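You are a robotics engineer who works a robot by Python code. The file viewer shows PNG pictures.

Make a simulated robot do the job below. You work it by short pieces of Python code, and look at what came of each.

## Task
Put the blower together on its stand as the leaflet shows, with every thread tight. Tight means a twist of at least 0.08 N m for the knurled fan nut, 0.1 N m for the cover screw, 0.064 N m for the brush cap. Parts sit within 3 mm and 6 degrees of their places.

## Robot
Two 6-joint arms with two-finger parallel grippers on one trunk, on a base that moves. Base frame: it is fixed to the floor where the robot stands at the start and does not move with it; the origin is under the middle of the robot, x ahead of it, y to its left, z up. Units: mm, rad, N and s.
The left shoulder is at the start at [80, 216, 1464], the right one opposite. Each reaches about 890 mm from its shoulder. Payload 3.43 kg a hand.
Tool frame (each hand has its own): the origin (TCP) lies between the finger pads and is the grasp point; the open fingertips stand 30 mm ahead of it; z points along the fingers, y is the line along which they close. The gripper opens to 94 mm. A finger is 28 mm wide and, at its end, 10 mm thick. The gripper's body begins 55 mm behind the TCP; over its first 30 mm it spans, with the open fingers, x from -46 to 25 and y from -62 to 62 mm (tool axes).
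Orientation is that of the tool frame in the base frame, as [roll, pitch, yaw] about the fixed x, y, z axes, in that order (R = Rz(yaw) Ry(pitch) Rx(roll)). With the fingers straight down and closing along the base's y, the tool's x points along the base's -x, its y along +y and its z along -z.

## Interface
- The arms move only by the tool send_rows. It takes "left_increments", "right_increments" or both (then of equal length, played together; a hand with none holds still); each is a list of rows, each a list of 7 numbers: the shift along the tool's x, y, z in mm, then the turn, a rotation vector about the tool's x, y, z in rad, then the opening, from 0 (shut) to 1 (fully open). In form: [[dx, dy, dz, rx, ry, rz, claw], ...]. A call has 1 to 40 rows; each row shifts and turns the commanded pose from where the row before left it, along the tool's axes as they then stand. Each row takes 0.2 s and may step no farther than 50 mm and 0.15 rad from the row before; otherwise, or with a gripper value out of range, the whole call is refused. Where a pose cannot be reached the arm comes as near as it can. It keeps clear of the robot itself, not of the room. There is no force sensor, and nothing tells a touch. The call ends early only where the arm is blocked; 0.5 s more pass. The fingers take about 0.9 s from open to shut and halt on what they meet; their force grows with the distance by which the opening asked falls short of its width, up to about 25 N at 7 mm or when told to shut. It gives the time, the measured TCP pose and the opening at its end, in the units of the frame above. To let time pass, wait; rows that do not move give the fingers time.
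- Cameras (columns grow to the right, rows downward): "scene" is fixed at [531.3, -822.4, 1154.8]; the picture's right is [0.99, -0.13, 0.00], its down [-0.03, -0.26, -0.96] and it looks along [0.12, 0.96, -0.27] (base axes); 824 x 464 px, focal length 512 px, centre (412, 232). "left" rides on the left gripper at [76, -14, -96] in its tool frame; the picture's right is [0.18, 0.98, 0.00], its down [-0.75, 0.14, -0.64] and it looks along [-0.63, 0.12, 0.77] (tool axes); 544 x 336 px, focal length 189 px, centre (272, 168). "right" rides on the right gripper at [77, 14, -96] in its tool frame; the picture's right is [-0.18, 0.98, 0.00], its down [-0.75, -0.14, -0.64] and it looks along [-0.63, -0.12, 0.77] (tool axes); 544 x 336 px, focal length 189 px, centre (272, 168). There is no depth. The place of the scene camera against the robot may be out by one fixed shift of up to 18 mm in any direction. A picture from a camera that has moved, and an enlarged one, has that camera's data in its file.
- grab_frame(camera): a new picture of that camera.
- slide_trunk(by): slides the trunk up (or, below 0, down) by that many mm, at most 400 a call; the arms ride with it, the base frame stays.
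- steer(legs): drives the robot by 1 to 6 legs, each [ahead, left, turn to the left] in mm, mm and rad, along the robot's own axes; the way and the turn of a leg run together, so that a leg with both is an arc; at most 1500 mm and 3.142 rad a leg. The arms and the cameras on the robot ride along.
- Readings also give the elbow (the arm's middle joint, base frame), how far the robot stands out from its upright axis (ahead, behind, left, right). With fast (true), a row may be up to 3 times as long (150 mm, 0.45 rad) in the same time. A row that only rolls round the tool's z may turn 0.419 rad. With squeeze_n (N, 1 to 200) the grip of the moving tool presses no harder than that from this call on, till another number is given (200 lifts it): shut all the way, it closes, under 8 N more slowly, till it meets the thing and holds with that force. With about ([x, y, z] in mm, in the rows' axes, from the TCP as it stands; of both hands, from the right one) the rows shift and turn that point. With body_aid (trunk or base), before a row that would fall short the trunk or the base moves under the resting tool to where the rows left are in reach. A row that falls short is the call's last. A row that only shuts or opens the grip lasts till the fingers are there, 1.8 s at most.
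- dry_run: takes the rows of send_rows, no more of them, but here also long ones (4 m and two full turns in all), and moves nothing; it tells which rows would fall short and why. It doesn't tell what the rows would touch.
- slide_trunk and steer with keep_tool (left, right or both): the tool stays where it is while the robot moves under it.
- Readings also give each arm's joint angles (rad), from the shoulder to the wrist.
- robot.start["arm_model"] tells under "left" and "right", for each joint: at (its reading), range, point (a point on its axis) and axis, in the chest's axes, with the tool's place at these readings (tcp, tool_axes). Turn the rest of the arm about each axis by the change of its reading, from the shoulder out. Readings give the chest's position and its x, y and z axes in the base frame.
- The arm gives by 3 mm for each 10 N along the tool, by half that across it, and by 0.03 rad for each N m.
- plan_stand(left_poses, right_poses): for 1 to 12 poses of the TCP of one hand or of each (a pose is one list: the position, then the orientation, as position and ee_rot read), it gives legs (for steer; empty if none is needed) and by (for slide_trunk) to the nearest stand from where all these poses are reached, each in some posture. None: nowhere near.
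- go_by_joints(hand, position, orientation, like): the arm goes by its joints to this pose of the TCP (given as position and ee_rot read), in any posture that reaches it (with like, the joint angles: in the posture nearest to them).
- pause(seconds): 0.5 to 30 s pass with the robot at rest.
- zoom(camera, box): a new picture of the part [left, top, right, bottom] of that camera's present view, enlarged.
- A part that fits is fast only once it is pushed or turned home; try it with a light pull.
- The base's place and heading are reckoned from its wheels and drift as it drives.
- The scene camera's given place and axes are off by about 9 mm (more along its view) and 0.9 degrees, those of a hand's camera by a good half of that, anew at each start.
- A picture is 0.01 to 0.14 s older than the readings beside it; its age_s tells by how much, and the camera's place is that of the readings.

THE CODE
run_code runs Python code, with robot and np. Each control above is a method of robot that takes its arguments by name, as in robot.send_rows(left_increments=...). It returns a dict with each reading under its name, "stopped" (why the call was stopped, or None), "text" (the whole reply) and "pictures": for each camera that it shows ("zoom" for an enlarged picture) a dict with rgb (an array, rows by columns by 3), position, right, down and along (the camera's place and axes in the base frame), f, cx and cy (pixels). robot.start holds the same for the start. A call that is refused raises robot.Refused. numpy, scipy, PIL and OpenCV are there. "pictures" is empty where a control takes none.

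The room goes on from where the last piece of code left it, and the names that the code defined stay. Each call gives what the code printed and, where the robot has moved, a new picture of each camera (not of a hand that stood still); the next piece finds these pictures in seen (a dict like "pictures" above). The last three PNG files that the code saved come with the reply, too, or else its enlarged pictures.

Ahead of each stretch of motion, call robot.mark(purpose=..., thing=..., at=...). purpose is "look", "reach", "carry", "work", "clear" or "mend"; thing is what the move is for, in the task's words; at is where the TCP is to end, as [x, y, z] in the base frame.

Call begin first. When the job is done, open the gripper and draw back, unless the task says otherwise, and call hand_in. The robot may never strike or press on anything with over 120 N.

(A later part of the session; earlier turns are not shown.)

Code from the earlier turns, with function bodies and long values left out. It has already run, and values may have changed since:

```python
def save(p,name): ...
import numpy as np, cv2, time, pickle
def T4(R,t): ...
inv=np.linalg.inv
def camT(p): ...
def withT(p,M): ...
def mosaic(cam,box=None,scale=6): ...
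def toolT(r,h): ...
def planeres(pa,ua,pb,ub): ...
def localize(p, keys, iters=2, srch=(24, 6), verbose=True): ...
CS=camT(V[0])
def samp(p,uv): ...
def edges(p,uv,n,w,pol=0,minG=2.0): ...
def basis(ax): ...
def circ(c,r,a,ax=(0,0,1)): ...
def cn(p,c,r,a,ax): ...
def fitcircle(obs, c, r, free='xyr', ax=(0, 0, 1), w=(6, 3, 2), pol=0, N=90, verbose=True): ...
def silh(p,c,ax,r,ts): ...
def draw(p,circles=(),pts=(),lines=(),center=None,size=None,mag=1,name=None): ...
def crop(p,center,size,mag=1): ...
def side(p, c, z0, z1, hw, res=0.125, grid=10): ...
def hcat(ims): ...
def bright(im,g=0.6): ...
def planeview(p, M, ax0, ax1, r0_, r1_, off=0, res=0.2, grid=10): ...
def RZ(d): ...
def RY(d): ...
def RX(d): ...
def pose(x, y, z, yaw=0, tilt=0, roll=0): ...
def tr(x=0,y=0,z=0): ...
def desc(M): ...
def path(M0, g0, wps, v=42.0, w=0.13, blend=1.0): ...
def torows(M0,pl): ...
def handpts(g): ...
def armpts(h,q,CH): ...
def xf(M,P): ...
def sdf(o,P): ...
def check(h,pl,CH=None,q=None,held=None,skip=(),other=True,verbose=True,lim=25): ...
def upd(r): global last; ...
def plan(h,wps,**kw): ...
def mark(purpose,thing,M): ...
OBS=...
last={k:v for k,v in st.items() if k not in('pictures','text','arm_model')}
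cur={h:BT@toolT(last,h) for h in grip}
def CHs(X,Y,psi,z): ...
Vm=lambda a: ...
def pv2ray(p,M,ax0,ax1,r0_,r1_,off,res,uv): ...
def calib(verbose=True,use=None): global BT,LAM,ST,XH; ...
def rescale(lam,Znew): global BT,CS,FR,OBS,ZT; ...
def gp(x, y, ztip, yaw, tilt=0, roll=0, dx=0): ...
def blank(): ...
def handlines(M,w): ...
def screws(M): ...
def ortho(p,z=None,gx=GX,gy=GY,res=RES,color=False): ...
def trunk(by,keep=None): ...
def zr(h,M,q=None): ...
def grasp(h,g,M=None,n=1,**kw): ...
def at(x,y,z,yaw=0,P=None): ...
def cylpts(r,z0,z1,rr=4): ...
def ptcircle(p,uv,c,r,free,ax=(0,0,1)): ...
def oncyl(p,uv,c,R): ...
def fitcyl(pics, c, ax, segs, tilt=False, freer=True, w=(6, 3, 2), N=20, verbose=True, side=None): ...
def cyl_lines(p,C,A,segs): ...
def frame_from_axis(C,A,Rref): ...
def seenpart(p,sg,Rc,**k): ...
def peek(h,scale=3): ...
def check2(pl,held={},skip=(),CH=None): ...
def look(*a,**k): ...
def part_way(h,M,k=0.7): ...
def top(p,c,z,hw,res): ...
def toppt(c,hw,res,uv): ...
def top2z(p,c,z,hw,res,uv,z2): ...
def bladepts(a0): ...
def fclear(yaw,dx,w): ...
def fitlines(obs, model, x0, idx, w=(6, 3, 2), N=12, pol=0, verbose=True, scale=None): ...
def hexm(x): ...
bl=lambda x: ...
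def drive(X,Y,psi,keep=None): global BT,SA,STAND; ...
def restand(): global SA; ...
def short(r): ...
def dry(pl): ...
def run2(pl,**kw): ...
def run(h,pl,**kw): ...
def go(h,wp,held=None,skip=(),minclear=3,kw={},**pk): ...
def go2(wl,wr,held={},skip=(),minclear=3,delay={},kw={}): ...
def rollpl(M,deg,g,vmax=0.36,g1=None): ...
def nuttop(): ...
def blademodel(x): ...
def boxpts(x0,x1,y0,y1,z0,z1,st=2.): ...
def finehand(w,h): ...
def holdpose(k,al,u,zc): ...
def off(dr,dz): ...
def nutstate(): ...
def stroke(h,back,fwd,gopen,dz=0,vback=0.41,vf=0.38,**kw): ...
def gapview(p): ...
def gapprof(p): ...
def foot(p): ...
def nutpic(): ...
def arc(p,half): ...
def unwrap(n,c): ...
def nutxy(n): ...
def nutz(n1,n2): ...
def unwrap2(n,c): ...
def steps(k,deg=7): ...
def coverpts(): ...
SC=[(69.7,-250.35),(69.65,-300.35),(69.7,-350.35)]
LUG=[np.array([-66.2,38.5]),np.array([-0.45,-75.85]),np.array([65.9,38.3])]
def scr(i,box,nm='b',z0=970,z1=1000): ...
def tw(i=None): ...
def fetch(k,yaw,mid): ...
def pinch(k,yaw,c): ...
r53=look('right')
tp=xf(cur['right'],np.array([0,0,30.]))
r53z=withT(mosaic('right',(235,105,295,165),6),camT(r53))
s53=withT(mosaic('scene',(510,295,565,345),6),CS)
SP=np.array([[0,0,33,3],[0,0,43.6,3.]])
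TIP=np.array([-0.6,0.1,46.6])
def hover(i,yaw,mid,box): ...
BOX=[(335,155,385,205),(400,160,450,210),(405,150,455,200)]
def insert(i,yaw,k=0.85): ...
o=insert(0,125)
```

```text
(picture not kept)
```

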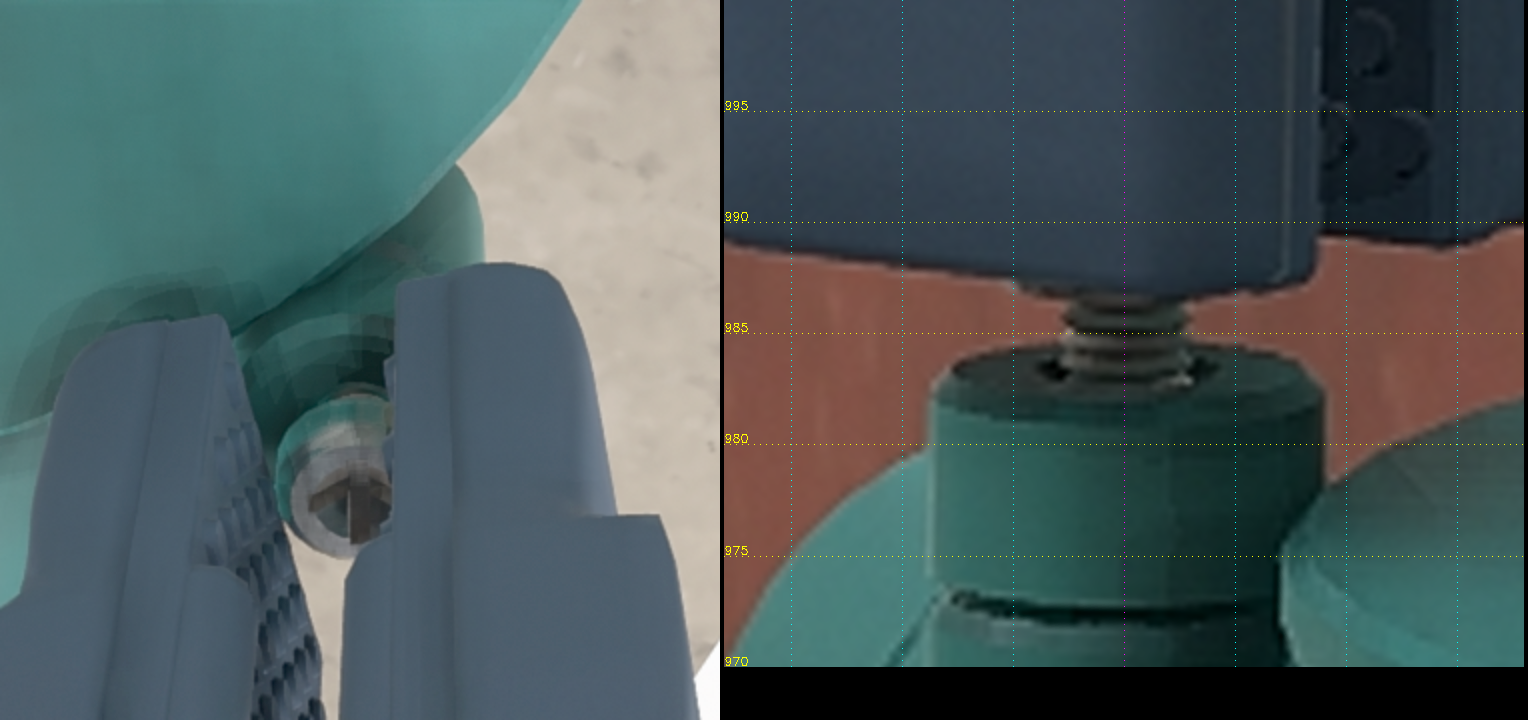

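```python
def roll_about(h,deg,ab,vmax=0.38):
    pl=rollpl(cur[h],deg,0.,vmax);rows=torows(cur[h],pl);M0=cur[h].copy()
    try:
        r=robot.send_rows(**{h+'_increments':rows},about=[float(a) for a in ab]);upd(r)
    except robot.Refused as e:
        print('refused',e);return None
    cur[h]=M0@tr(*ab)@T4(RZ(deg),[0,0,0])@tr(*(-np.array(ab)));print(r['stopped'],short(r),last['time_s'],last[h+'_joint angles']);return r
mark('work','cover screw',gp(*LUG[0],984,0))
deg=np.degrees(2.85-last['right_joint angles'][6]);print(deg)
ok,b,qs=check('right',rollpl(cur['right'],deg,0.),skip=['lug1'])
r=roll_about('right',deg,[TIP[0],TIP[1],0])
tot=deg
o=scr(0,BOX[0])
```

```text
235.08458334217676
right rows 13 unreach [] q_end [-0.92  0.43  0.    1.35  0.   -1.78  2.86] maxdq 0.34 
  near {('hand', 'rim'): (13.5, 12), ('hand', 'outlet'): (16.3, 8), ('hand', 'cover'): (8.9, 12), ('hand', 'other'): (21.4, 9)}
None [] 288.8 [-0.92, 0.429, 0.0, 1.354, 0.002, -1.78, 2.852]
loc n 602 med 0.039 sd [0.01 0.01 0.01]
right seen p=[ -65.97   38.76 1018.5 ] zaxis=[-0.001  0.003 -1.   ] yaw=-109.92 diff(tool) [-0.25  0.01 -1.1 ] [ 0.001  0.002 -0.003]
tips [-65.98  38.83 988.5 ] cmd [-65.89  39.   987.4 ]
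at 289 s; pictures: scene, right, a.png, b.png
```

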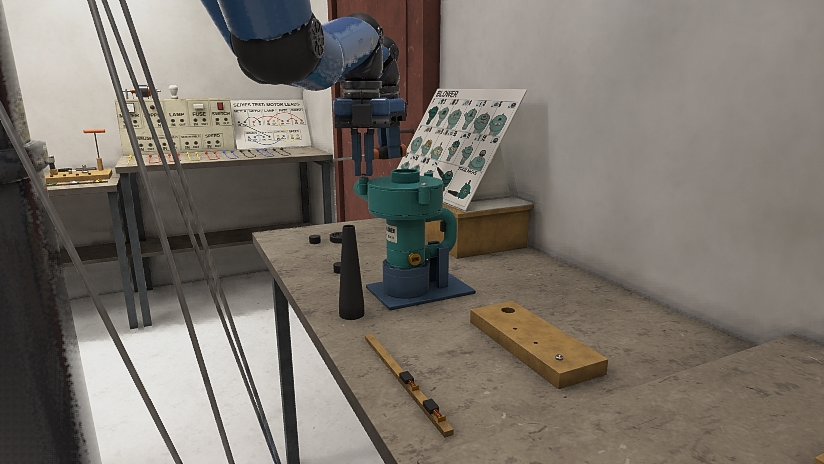

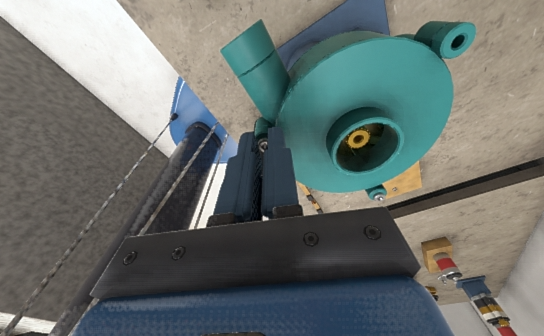

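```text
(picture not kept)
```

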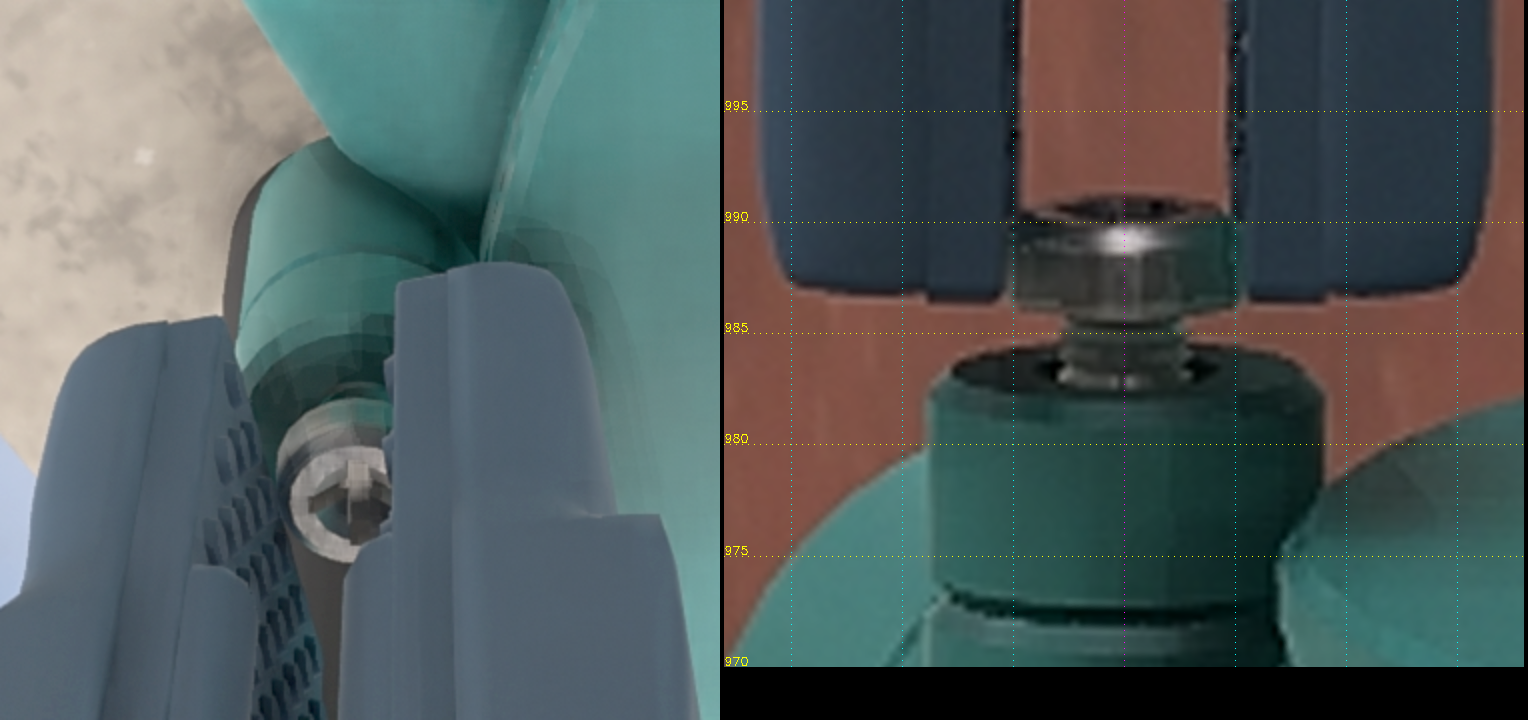

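```python
def stroke2(i,back,fwd,ztip,g=0.19):
    h='right';M=cur[h];yaw=np.degrees(np.arctan2(-M[0,1],M[1,1]))
    M1=gp(*LUG[i],ztip,yaw)
    pl=[(M,g),(M1,g)]+rollpl(M1,-back,g,.41);M=pl[-1][0]
    pl+=[(M,0.)]+rollpl(M,fwd,0.,.38)
    if dry({h:pl}): return run(h,pl)
for z in (986.3,985.4,984.6):
    r=stroke2(0,322,322,z)
    if not r: break
    tot+=322
o=scr(0,BOX[0]);print(tot)
```

```text
t 297.4 right read p=[ -65.14   37.8  1018.63] zaxis=[-0.     0.002 -1.   ] yaw=-110.12 w 8.9
t 306.2 right read p=[ -65.76   39.16 1016.33] zaxis=[-0.003  0.002 -1.   ] yaw=-109.89 w 8.9
t 315.3 right read p=[ -65.31   38.59 1015.73] zaxis=[-0.002  0.002 -1.   ] yaw=-109.89 w 9.0
loc n 539 med 0.037 sd [0.01 0.01 0.01]
right seen p=[ -66.23   39.36 1014.96] zaxis=[-0.001  0.003 -1.   ] yaw=-109.89 diff(tool) [ 0.82 -0.55 -0.36] [ 0.002  0.003 -0.003]
tips [-66.25  39.45 984.96] cmd [-66.   38.4 984.6]
1201.0845833421768
at 315 s; pictures: scene, right, a.png, b.png
```

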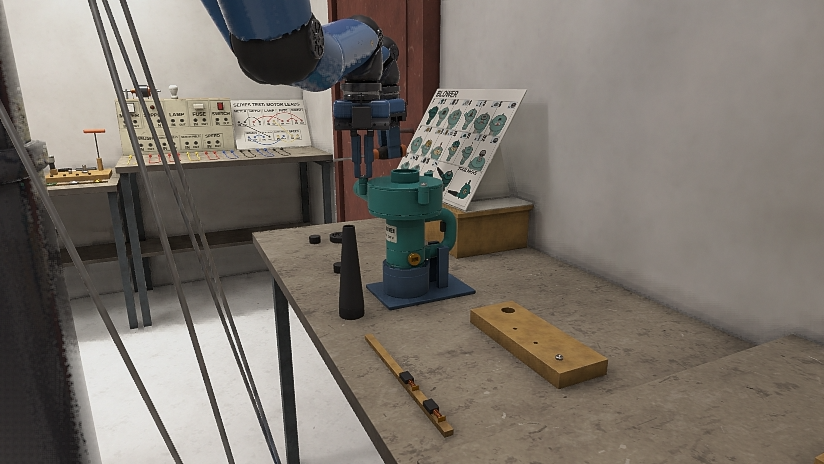

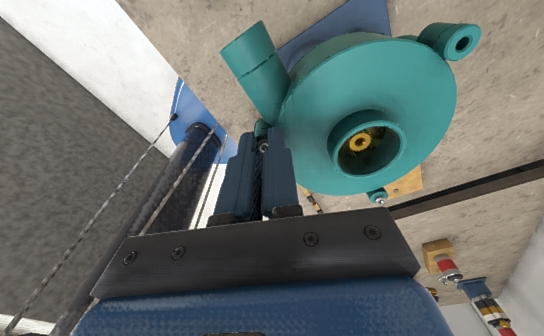

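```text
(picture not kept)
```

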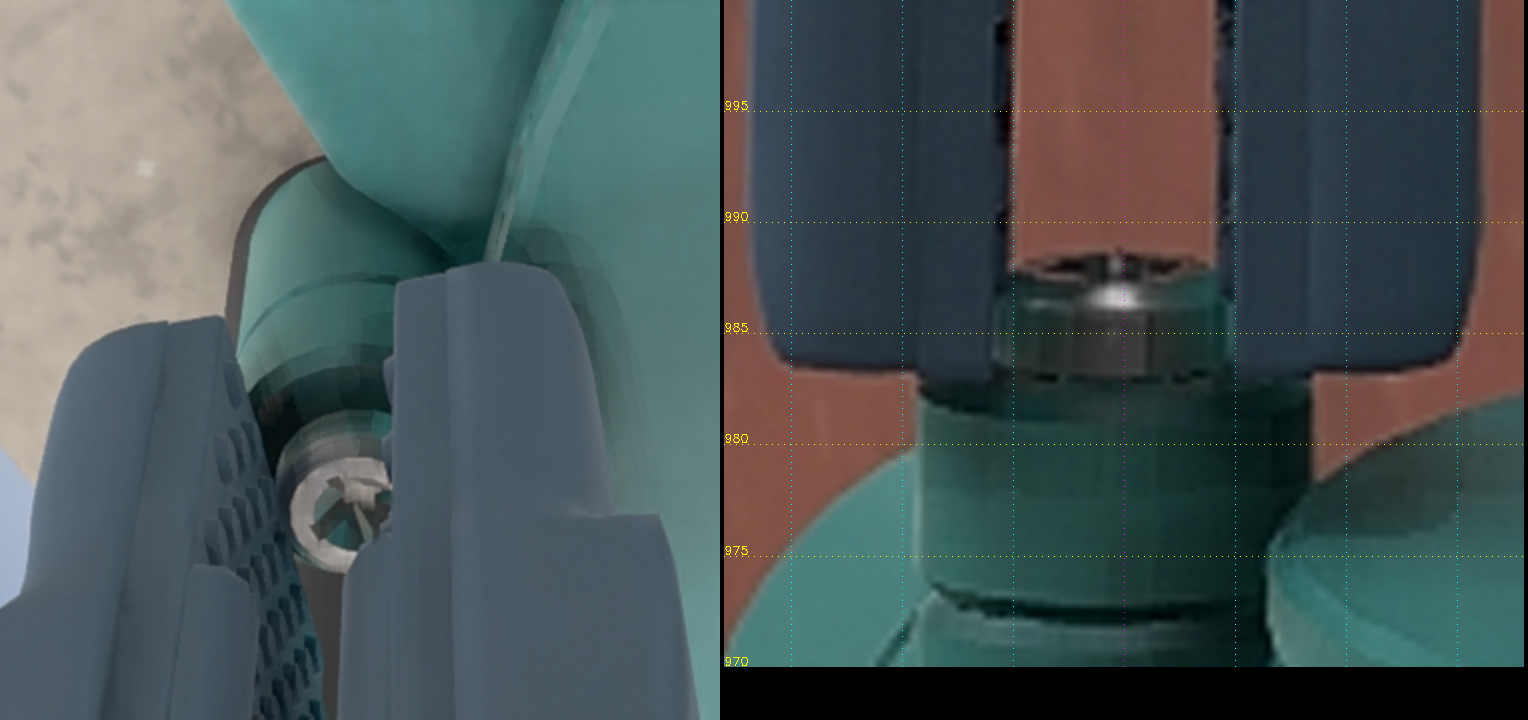

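```python
def laststroke(i,fwd,ztip=983.7,g=.19,back=322):
    h='right';M=cur[h];yaw=np.degrees(np.arctan2(-M[0,1],M[1,1]));M1=gp(*LUG[i],ztip,yaw)
    pl=[(M,g),(M1,g)]+rollpl(M1,-back,g,.41);pl+=[(pl[-1][0],0.)]
    if not dry({h:pl}) or not run(h,pl): return
    ims=[tw()]
    run(h,rollpl(cur[h],fwd,0.,.38));ims.append(tw());save(hcat(ims),'b');return ims
ims=laststroke(0,275)
```

```text
t 320.5 right read p=[ -64.77   38.   1015.53] zaxis=[-0.004 -0.    -1.   ] yaw=-148.05 w 9.1
loc n 698 med 0.034 sd [0.01 0.02 0.01]
right seen p=[ -66.25   38.63 1014.92] zaxis=[-0.001  0.001 -1.   ] yaw=-148.07 diff(tool) [-0.1  -0.33 -1.22] [ 0.002 -0.    -0.   ]
  twist -0.0003 tips [-66.29  38.66 984.92] yaw -148.1 q7 -2.766 w 9.1
t 323.8 right read p=[ -64.61   37.84 1015.03] zaxis=[ 0.003  0.003 -1.   ] yaw=-62.79 w 9.1
loc n 834 med 0.04 sd [0.01 0.01 0.01]
right seen p=[ -66.18   38.35 1014.48] zaxis=[ 0.002  0.003 -1.   ] yaw=-62.75 diff(tool) [ 0.04 -0.18 -0.78] [-0.003  0.002 -0.006]
  twist -0.0059 tips [-66.13  38.43 984.48] yaw -62.7 q7 2.03 w 9.1
at 324 s; pictures: scene, right, a.png, b.png
```

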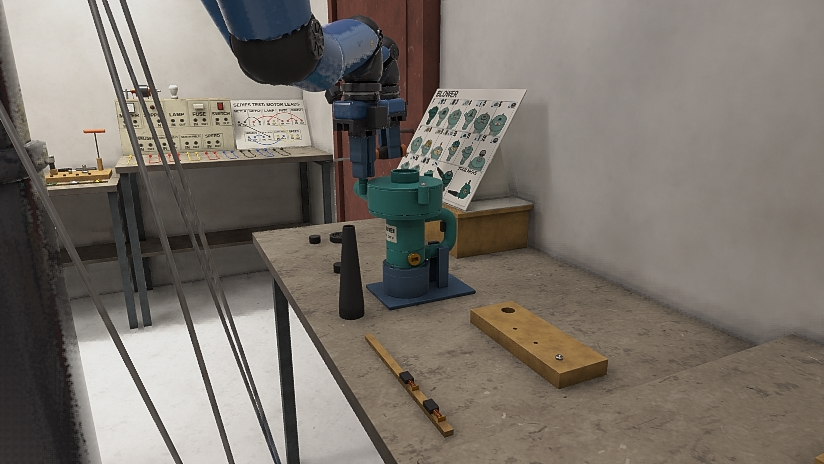

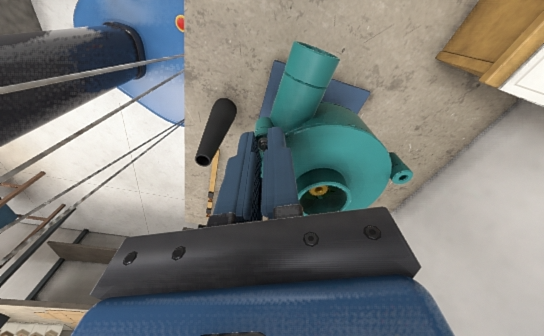

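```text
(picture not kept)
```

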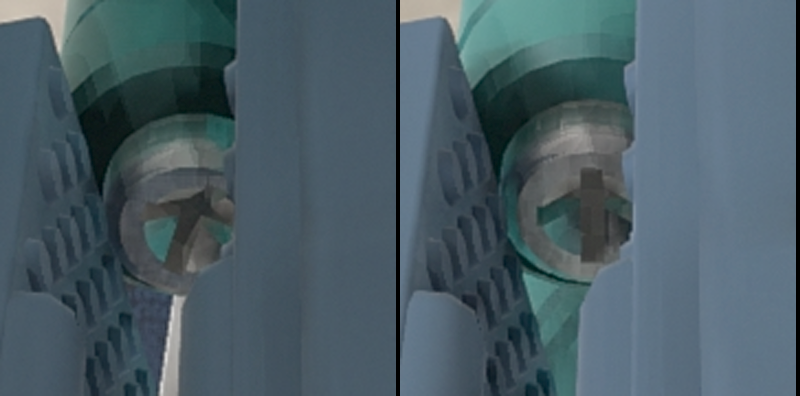

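```python
mark('clear','cover screw',cur['right'])
r=run('right',[(cur['right'],.22)]);im=tw()
r55,Tn=peek('right');r55z=withT(mosaic('right',(245,125,285,165),6),camT(r55))
r55o=withT(mosaic('right',(240,20,380,150),6),camT(r55))
save(hcat([im,bright(top(r55z,LUG[0],987.3,8,0.03),.7)]),'c')
OBS['lug1']=('c',*LUG[0],8.9,950,987.3)
x=fetch(2,20,[(gp(-62,0,1002,-55),.22),(gp(-40,-85,1002,-42),.22),(gp(10,-185,965,-22),.22),(gp(62,-325,870,10),.22)])
```

```text
t 325.2 right read p=[ -66.17   39.5  1013.33] zaxis=[-0.     0.001 -1.   ] yaw=-62.90 w 20.6
loc n 830 med 0.042 sd [0.01 0.01 0.01]
right seen p=[ -66.54   39.21 1013.64] zaxis=[ 0.001  0.002 -1.   ] yaw=-62.90 diff(tool) [ 0.97 -0.11  0.06] [-0.001  0.001 -0.003]
  twist -0.0031 tips [-66.51  39.26 983.64] yaw -62.9 q7 2.033 w 20.6
loc n 830 med 0.04 sd [0.01 0.01 0.01]
right seen p=[ -66.54   39.21 1013.64] zaxis=[ 0.001  0.002 -1.   ] yaw=-62.90 diff(tool) [ 0.96 -0.11  0.06] [-0.001  0.001 -0.003]
right rows 16 unreach [] q_end [-0.03  0.32  0.    0.89 -0.   -1.21 -0.31] maxdq 0.21 
  near {('hand', 'rim'): (12.3, 0), ('hand', 'lug1'): (1.9, 0), ('hand', 'outlet'): (14.6, 0), ('hand', 'cover'): (7.7, 0), ('hand', 'other'): (22.1, 0), ('hand', 'inlet'): (12.4, 2), ('hand', 'lug2'): (14.9, 4), ('hand', 'block'): (10.6, 15)}
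t 328.9 right read p=[  70.88 -349.52  824.55] zaxis=[-0.     0.008 -1.   ] yaw=20.01 w 20.6
loc n 538 med 0.037 sd [0.01 0.01 0.01]
right seen p=[  70.73 -350.12  824.07] zaxis=[-0.     0.008 -1.   ] yaw=20.01 diff(tool) [-1.05 -0.14  0.93] [-0.007 -0.003 -0.   ]
circle [  69.67 -350.47  784.      5.5 ] n 69 med 0.27
tips [  70.73  -349.891  794.07 ]
at 329 s; pictures: scene, right, c.png, a.png, b.png
```

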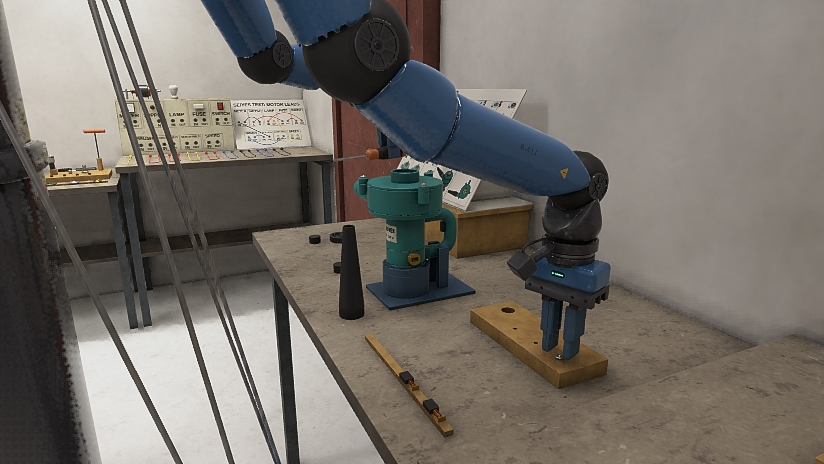

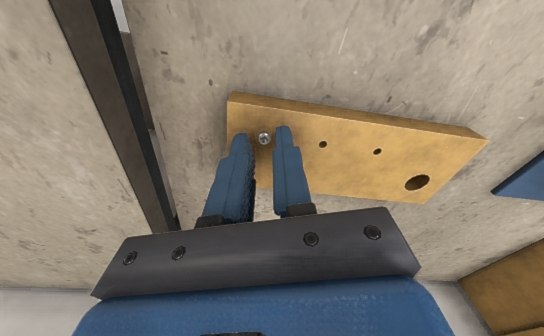

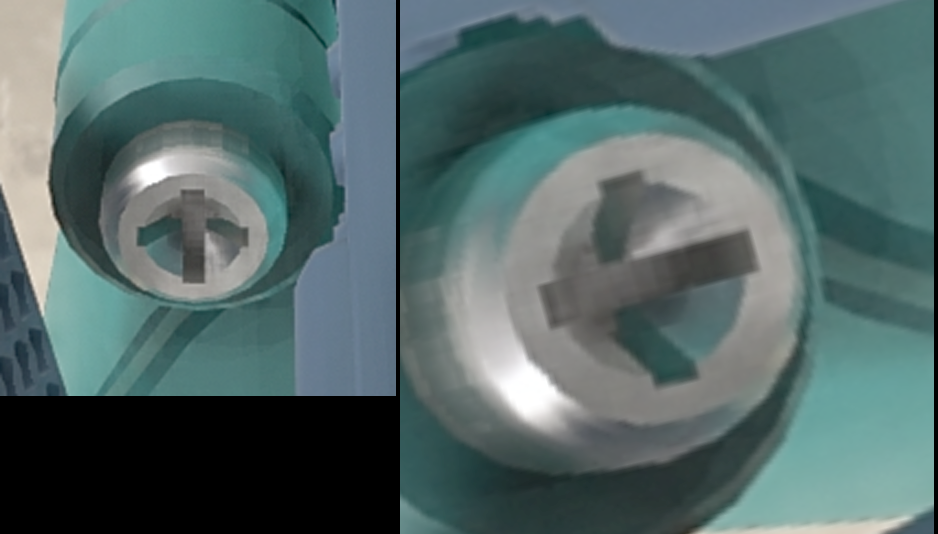

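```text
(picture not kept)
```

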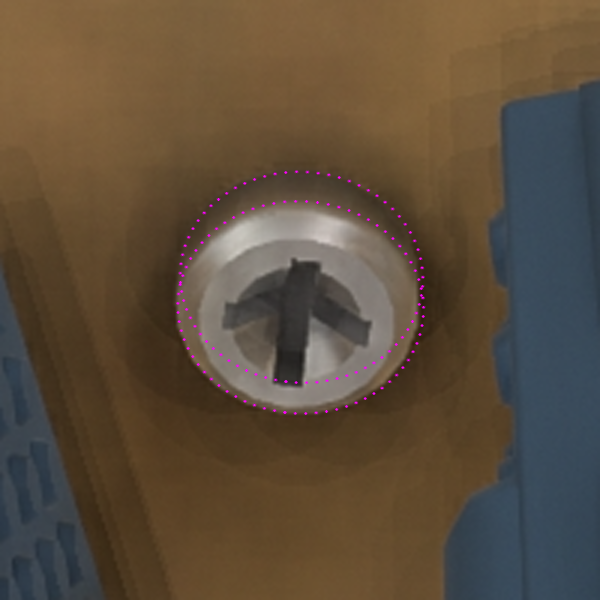

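```python
def pinch(k,yaw,c,z=783.2):
    M=part_way('right',gp(c[0],c[1],z,yaw),0.97)
    pl=plan('right',[(gp(c[0],c[1],790,yaw),.22,.3),(M,.22,.3)])+[(M,.22),(M,0.)]
    r=run('right',pl)
    p,Tn=peek('right');print('tips',xf(Tn,np.array([0,0,30.])))
    pz=mosaic('right',(235,115,295,175),6);save(bright(cv2.resize(pz['rgb'],None,fx=2,fy=2),.7),'b')
    return Tn
Tn=pinch(2,20,x);print(xf(inv(Tn),np.array([x[0],x[1],783.9-14.7])))
```

```text
t 330.5 right read p=[  68.54 -350.55  814.85] zaxis=[-0.001  0.    -1.   ] yaw=20.01 w 9.5
loc n 465 med 0.034 sd [0.01 0.01 0.01]
right seen p=[  69.36 -350.48  814.02] zaxis=[-0.002 -0.001 -1.   ] yaw=20.00 diff(tool) [ 0.29  0.1  -0.82] [0.    0.003 0.   ]
tips [  69.291 -350.519  784.018]
[-0.414 -0.081 44.817]
at 331 s; pictures: scene, right, a.png, b.png
```

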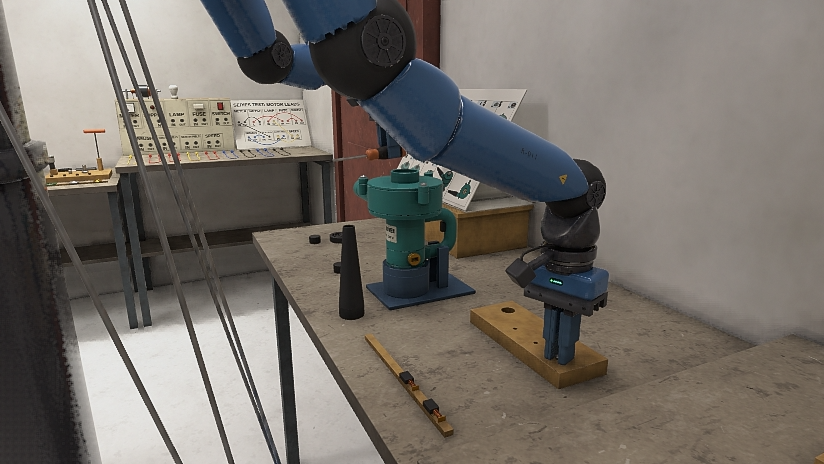

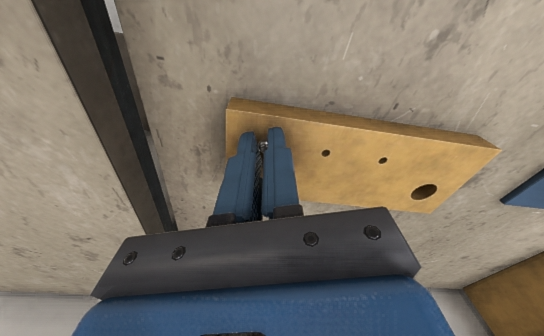

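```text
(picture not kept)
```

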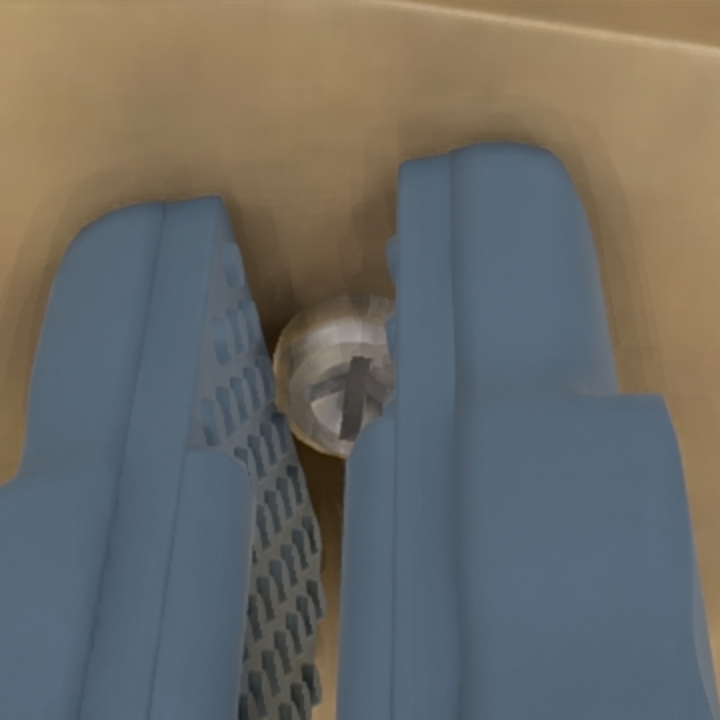

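```python
TIP=np.array([-0.4,-0.05,44.8]);mark('carry','cover screw',gp(*LUG[2],987,125))
SP=np.array([[0,0,33,3],[0,0,42,3.]])
def hover(i,yaw,mid,box,skip=()):
    Mh=gp(*LUG[i],1003,yaw)
    r=go('right',mid+[(gp(*LUG[i],1011,yaw-3),0),(Mh,0,.5)],held=SP,minclear=2,w=0.14,skip=skip)
    if not r: return
    p=look('right');tp=xf(cur['right'],TIP);print('tip',tp,LUG[i])
    pz=withT(mosaic('right',(235,105,295,165),6),camT(p))
    s=withT(mosaic('scene',box,6),CS)
    a=draw(pz,[((*LUG[i],982.2),8.9),((*LUG[i],982.2),3.3),(tp+[0,0,1],2.95)],center=tp,size=220,mag=3.5)
    b=side(s,LUG[i],970,1005,16,res=0.045,grid=5)
    save(hcat([bright(a,.7),b]),'b');print('scene lateral of tip',((tp-np.r_[LUG[i],0])@np.cross(np.r_[LUG[i]-CS[:2,3],0]/np.linalg.norm(LUG[i]-CS[:2,3]),[0,0,1])).round(2))
    return p,pz,s
o=hover(2,125,[(gp(x[0],x[1],800,20),0,.3),(gp(x[0],x[1],820,20),0,.6),(gp(75,-280,920,45),0),(gp(80,-140,1008,80),0),(gp(72,-20,1014,110),0)],BOX[2],skip=['block'])
```

```text
right rows 18 unreach [] q_end [-0.74  0.75  0.    0.85  0.   -1.6  -1.43] maxdq 0.14 
  near {('hand', 'table'): (23.7, 0), ('held', 'table'): (9.7, 0), ('held', 'cover'): (12.4, 17), ('held', 'rim'): (16.7, 17), ('held', 'lug3'): (4.8, 17), ('hand', 'lug3'): (18.8, 17), ('hand', 'cover'): (24.5, 17)}
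t 334.5 right read p=[  65.77   39.04 1032.39] zaxis=[-0.001 -0.    -1.   ] yaw=125.04 w 9.6
loc n 627 med 0.038 sd [0.02 0.02 0.01]
right seen p=[  65.35   39.43 1031.25] zaxis=[-0.001 -0.001 -1.   ] yaw=125.02 diff(tool) [-1.24 -0.19  1.75] [-0.001  0.    -0.   ]
tip [ 65.134  39.759 986.45 ] [65.9 38.3]
scene lateral of tip -1.35
at 335 s; pictures: scene, right, a.png, b.png
```

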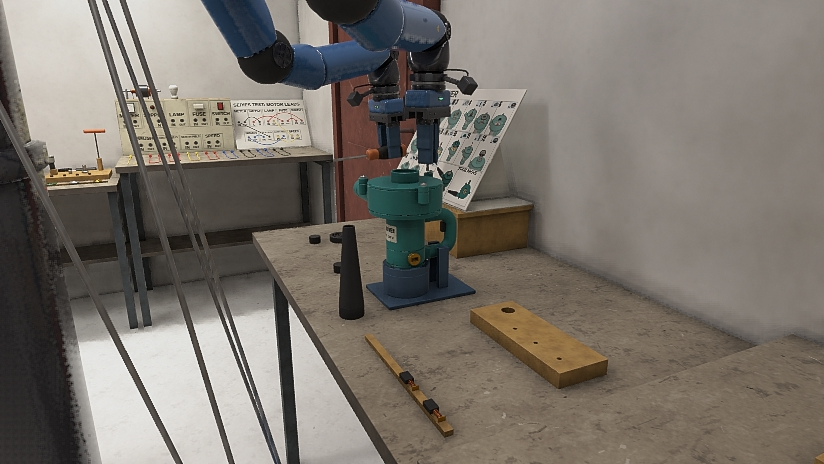

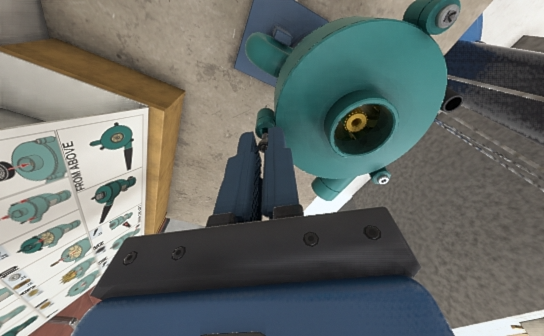

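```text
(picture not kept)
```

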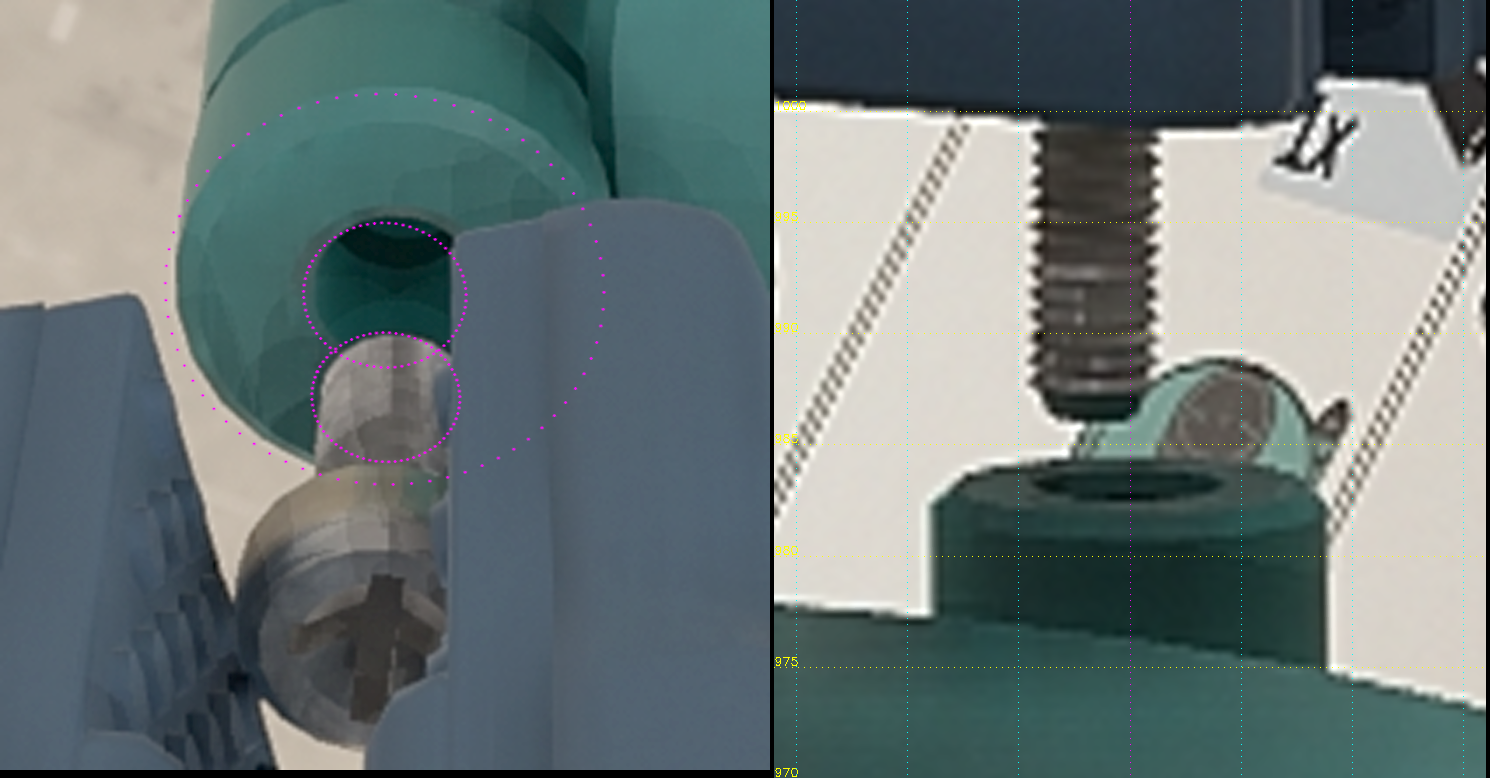

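```python
r56=o[0];r56z=withT(mosaic('right',(420,0,480,45),6),camT(r56))
save(bright(top(r56z,LUG[1],987.3,9,0.03),.7),'c')
LUG[2]=np.array([65.65,37.9])
def insert(i,yaw,k=0.85,z0=986.2):
    P=lambda z: pose(*LUG[i],z,yaw)@tr(*(-TIP))
    M1=part_way('right',P(z0-.8),k)
    r=run('right',[(P(z0),0),(M1,0),(M1,0)]+path(M1,0,[(P(970.6),0,.12)]))
    return scr(i,BOX[i])
o=insert(2,125);print(xf(o[1],TIP))
```

```text
t 336.2 right read p=[  66.79   38.29 1016.39] zaxis=[ 0.  0. -1.] yaw=124.92 w 9.6
loc n 617 med 0.038 sd [0.02 0.02 0.01]
right seen p=[  66.02   38.44 1017.2 ] zaxis=[ 0.    -0.001 -1.   ] yaw=124.92 diff(tool) [-0.63 -0.67 -1.8 ] [-0.     0.001  0.001]
tips [ 66.03  38.42 987.2 ] cmd [ 65.84  37.54 985.4 ]
[ 65.848  38.761 972.397]
at 336 s; pictures: scene, right, c.png, a.png, b.png
```

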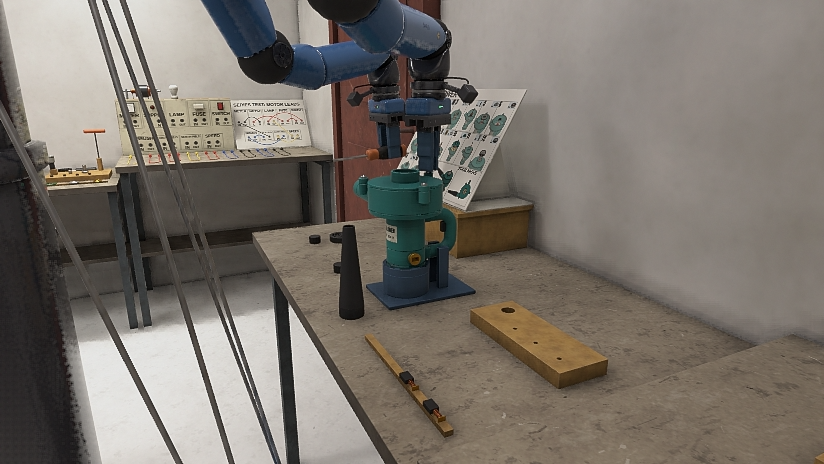

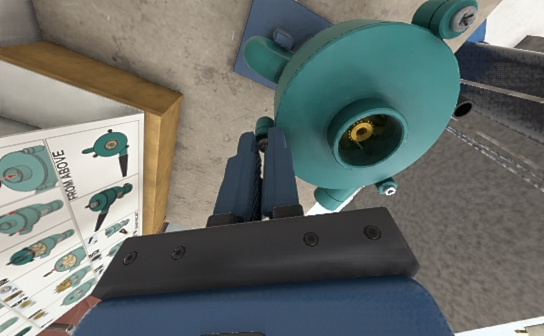

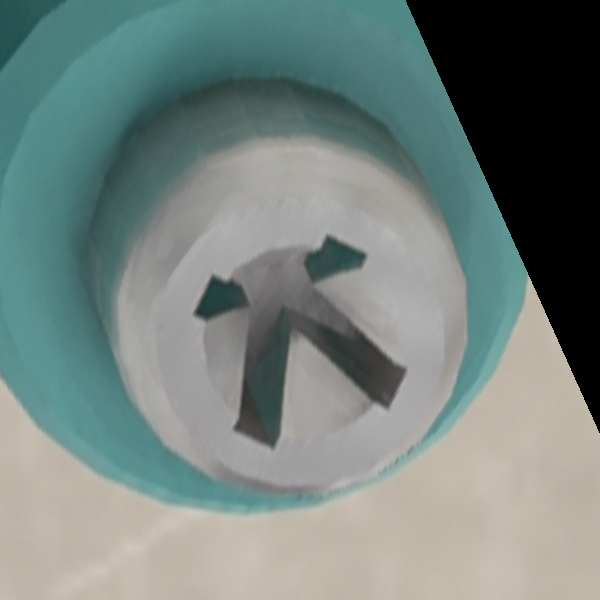

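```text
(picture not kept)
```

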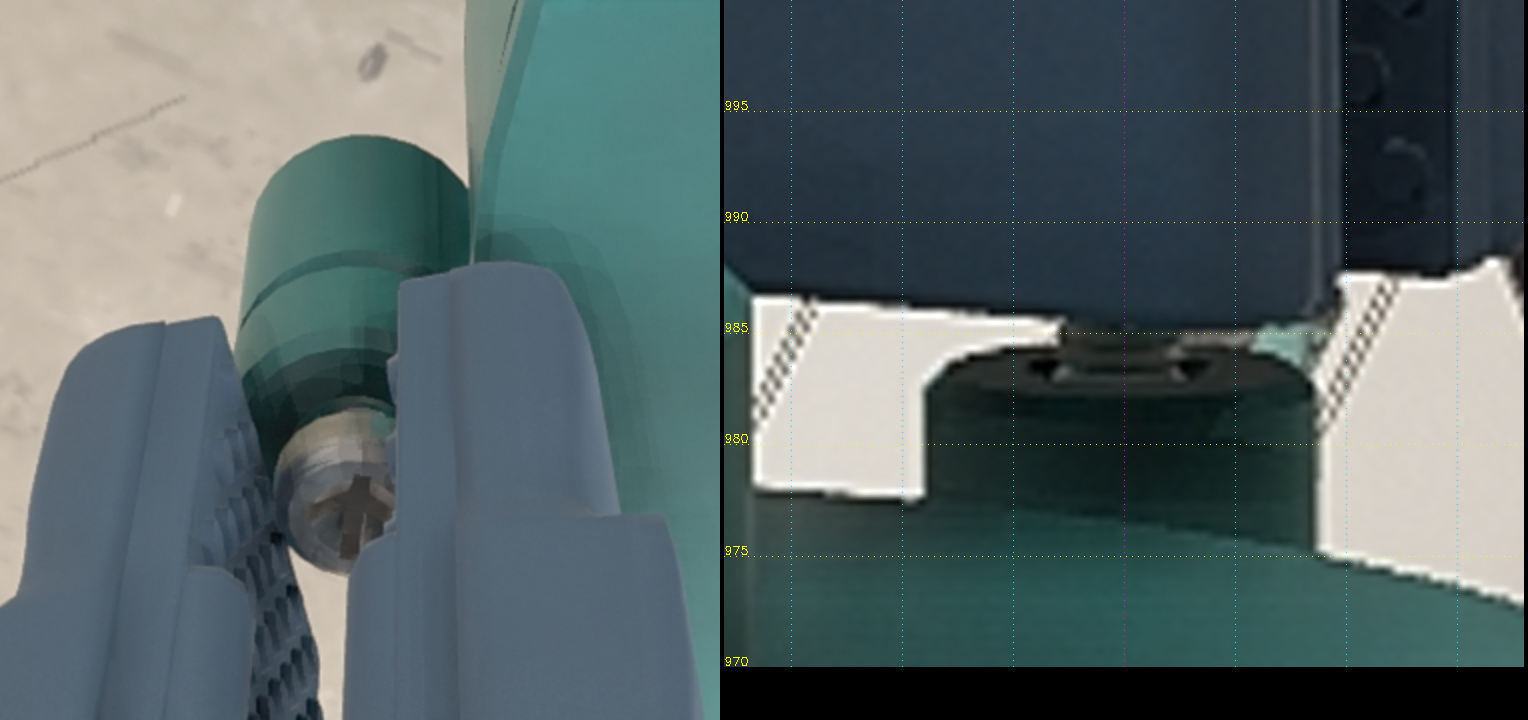

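```python
mark('work','cover screw',gp(*LUG[2],984,0))
deg=np.degrees(2.85-last['right_joint angles'][6]);print(deg)
ok,b,qs=check('right',rollpl(cur['right'],deg,0.),skip=['lug3'])
ok,b,qs=check('right',rollpl(cur['right'],-85,0.),skip=['lug3'])
r=roll_about('right',deg,[TIP[0],TIP[1],0])
tot=deg
o=scr(2,BOX[2]);print(xf(o[1],TIP))
```

```text
244.99675319794
right rows 13 unreach [] q_end [-0.74  0.75  0.    0.78  0.   -1.54  2.85] maxdq 0.36 
  near {('hand', 'rim'): (11.5, 10), ('hand', 'cover'): (6.9, 12)}
right rows 6 unreach [] q_end [-0.74  0.75  0.    0.78  0.   -1.54 -2.91] maxdq 0.3 
  near {('hand', 'rim'): (11.5, 5), ('hand', 'cover'): (6.9, 5)}
None [] 339.3 [-0.742, 0.752, 0.0, 0.787, -0.002, -1.543, 2.85]
loc n 1538 med 0.038 sd [0.01 0.01 0.  ]
right seen p=[  65.8    39.16 1016.43] zaxis=[-0.    -0.002 -1.   ] yaw=-120.05 diff(tool) [ 0.77 -0.55 -1.03] [-0.001 -0.002  0.001]
tips [ 65.8   39.09 986.43] cmd [ 65.89  38.22 985.4 ]
[ 65.552  38.735 971.63 ]
at 339 s; pictures: scene, right, a.png, b.png
```

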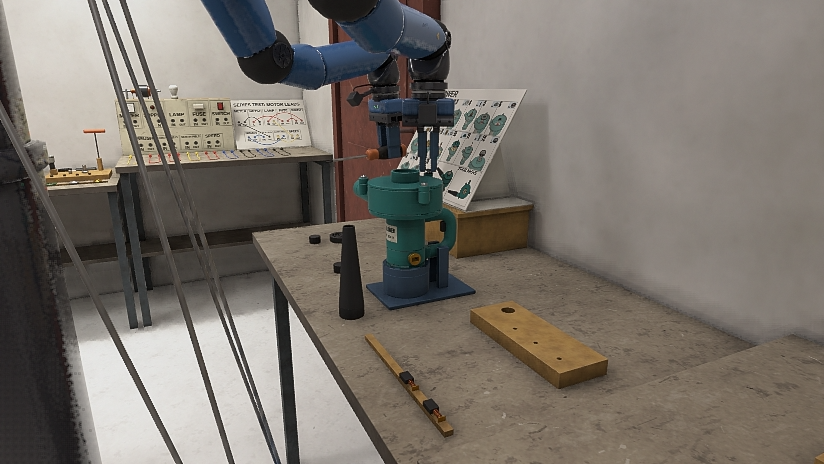

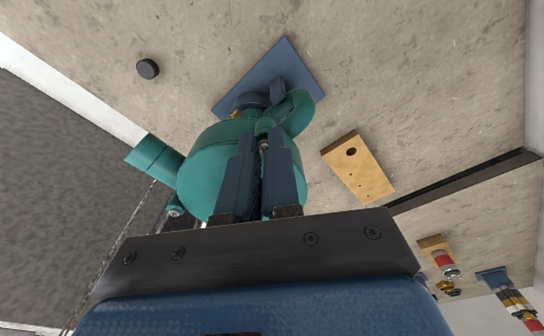

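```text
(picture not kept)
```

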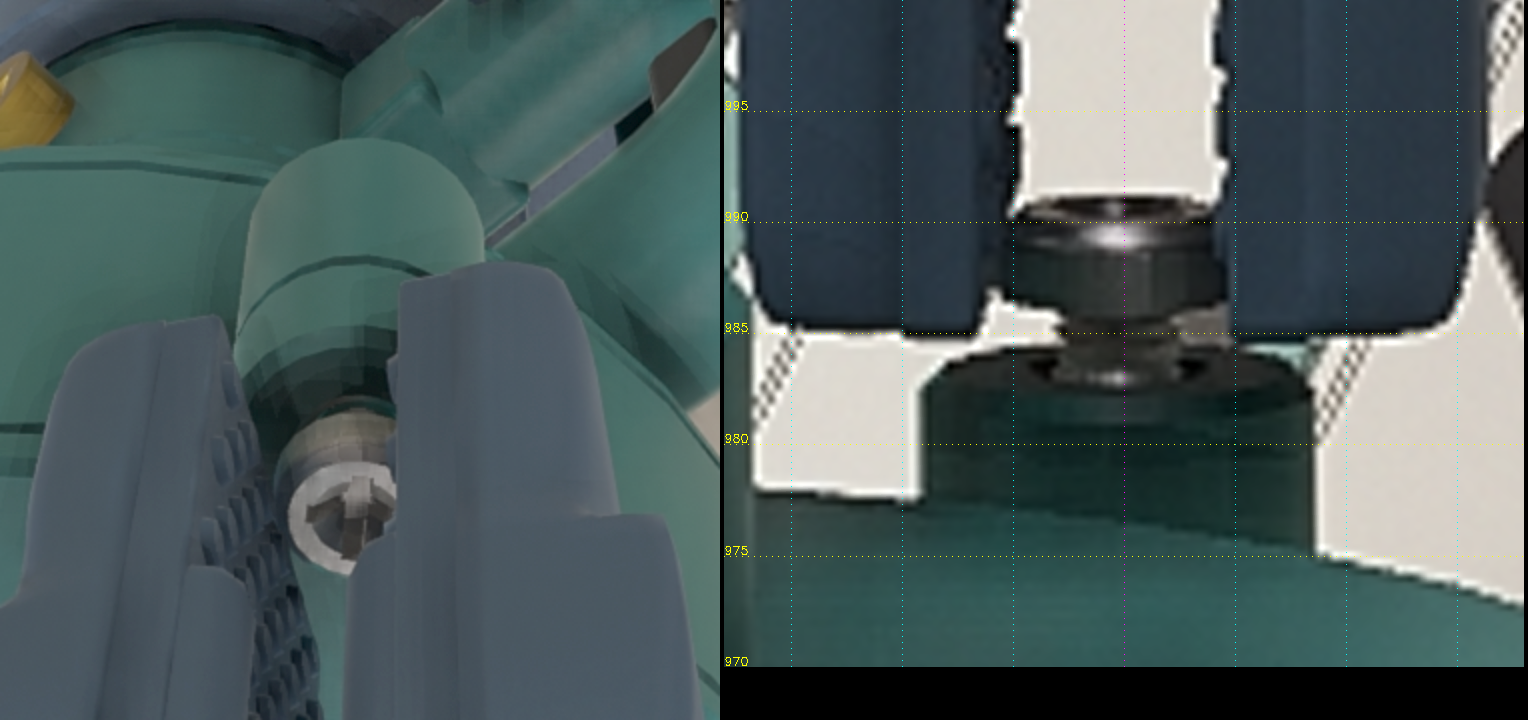

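```python
LUG[2]=np.array([65.7,38.1])
for z in (986.2,985.3,984.5):
    r=stroke2(2,322,322,z)
    if not r: break
    tot+=322
o=scr(2,BOX[2]);print(tot)
```

```text
t 347.7 right read p=[  66.07   37.05 1016.69] zaxis=[-0.002 -0.004 -1.   ] yaw=-120.26 w 9.6
t 355.9 right read p=[  66.1    37.15 1016.39] zaxis=[-0.002 -0.004 -1.   ] yaw=-120.26 w 9.4
t 364.3 right read p=[  65.52   38.6  1015.79] zaxis=[-0.    -0.005 -1.   ] yaw=-120.14 w 9.4
loc n 1529 med 0.039 sd [0.01 0.01 0.  ]
right seen p=[  65.49   38.84 1014.88] zaxis=[ 0.001 -0.003 -1.   ] yaw=-120.08 diff(tool) [ 0.53 -0.56 -0.38] [-0.002 -0.002  0.001]
tips [ 65.51  38.76 984.88] cmd [ 65.7  38.1 984.5]
1210.99675319794
at 364 s; pictures: scene, a.png, b.png
```

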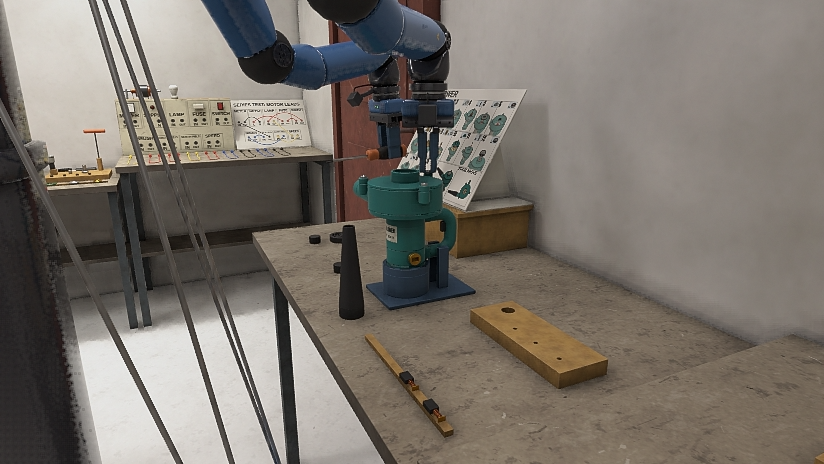

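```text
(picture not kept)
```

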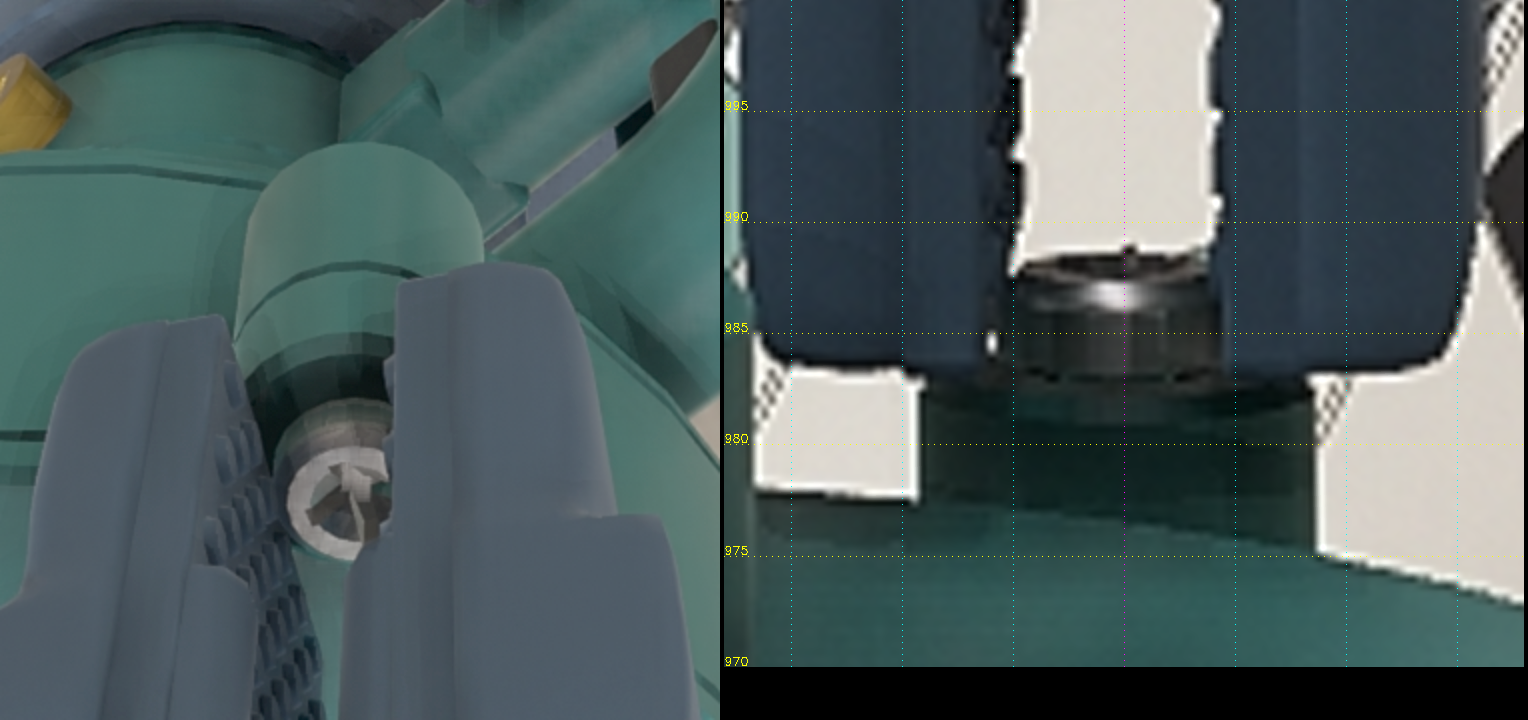

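```python
ims=laststroke(2,265)
```

```text
t 369.3 right read p=[  64.6    38.68 1015.39] zaxis=[-0.001 -0.005 -1.   ] yaw=-158.19 w 10.1
loc n 1874 med 0.033 sd [0.01 0.01 0.  ]
right seen p=[  65.75   38.9  1014.36] zaxis=[-0.002 -0.006 -1.   ] yaw=-158.12 diff(tool) [ 0.35 -0.72 -0.66] [-0.005 -0.004  0.002]
  twist 0.0021 tips [ 65.7   38.73 984.36] yaw -158.1 q7 -2.768 w 10.1
t 373.2 right read p=[  64.47   39.25 1015.39] zaxis=[-0.005 -0.003 -1.   ] yaw=-62.79 w 9.1
loc n 902 med 0.049 sd [0.01 0.02 0.01]
right seen p=[  65.41   39.4  1014.35] zaxis=[-0.005 -0.001 -1.   ] yaw=-62.91 diff(tool) [ 1.29  0.33 -0.65] [ 0.005  0.001 -0.002]
  twist -0.0015 tips [ 65.26  39.37 984.35] yaw -62.9 q7 1.852 w 9.1
at 373 s; pictures: scene, right, a.png, b.png
```

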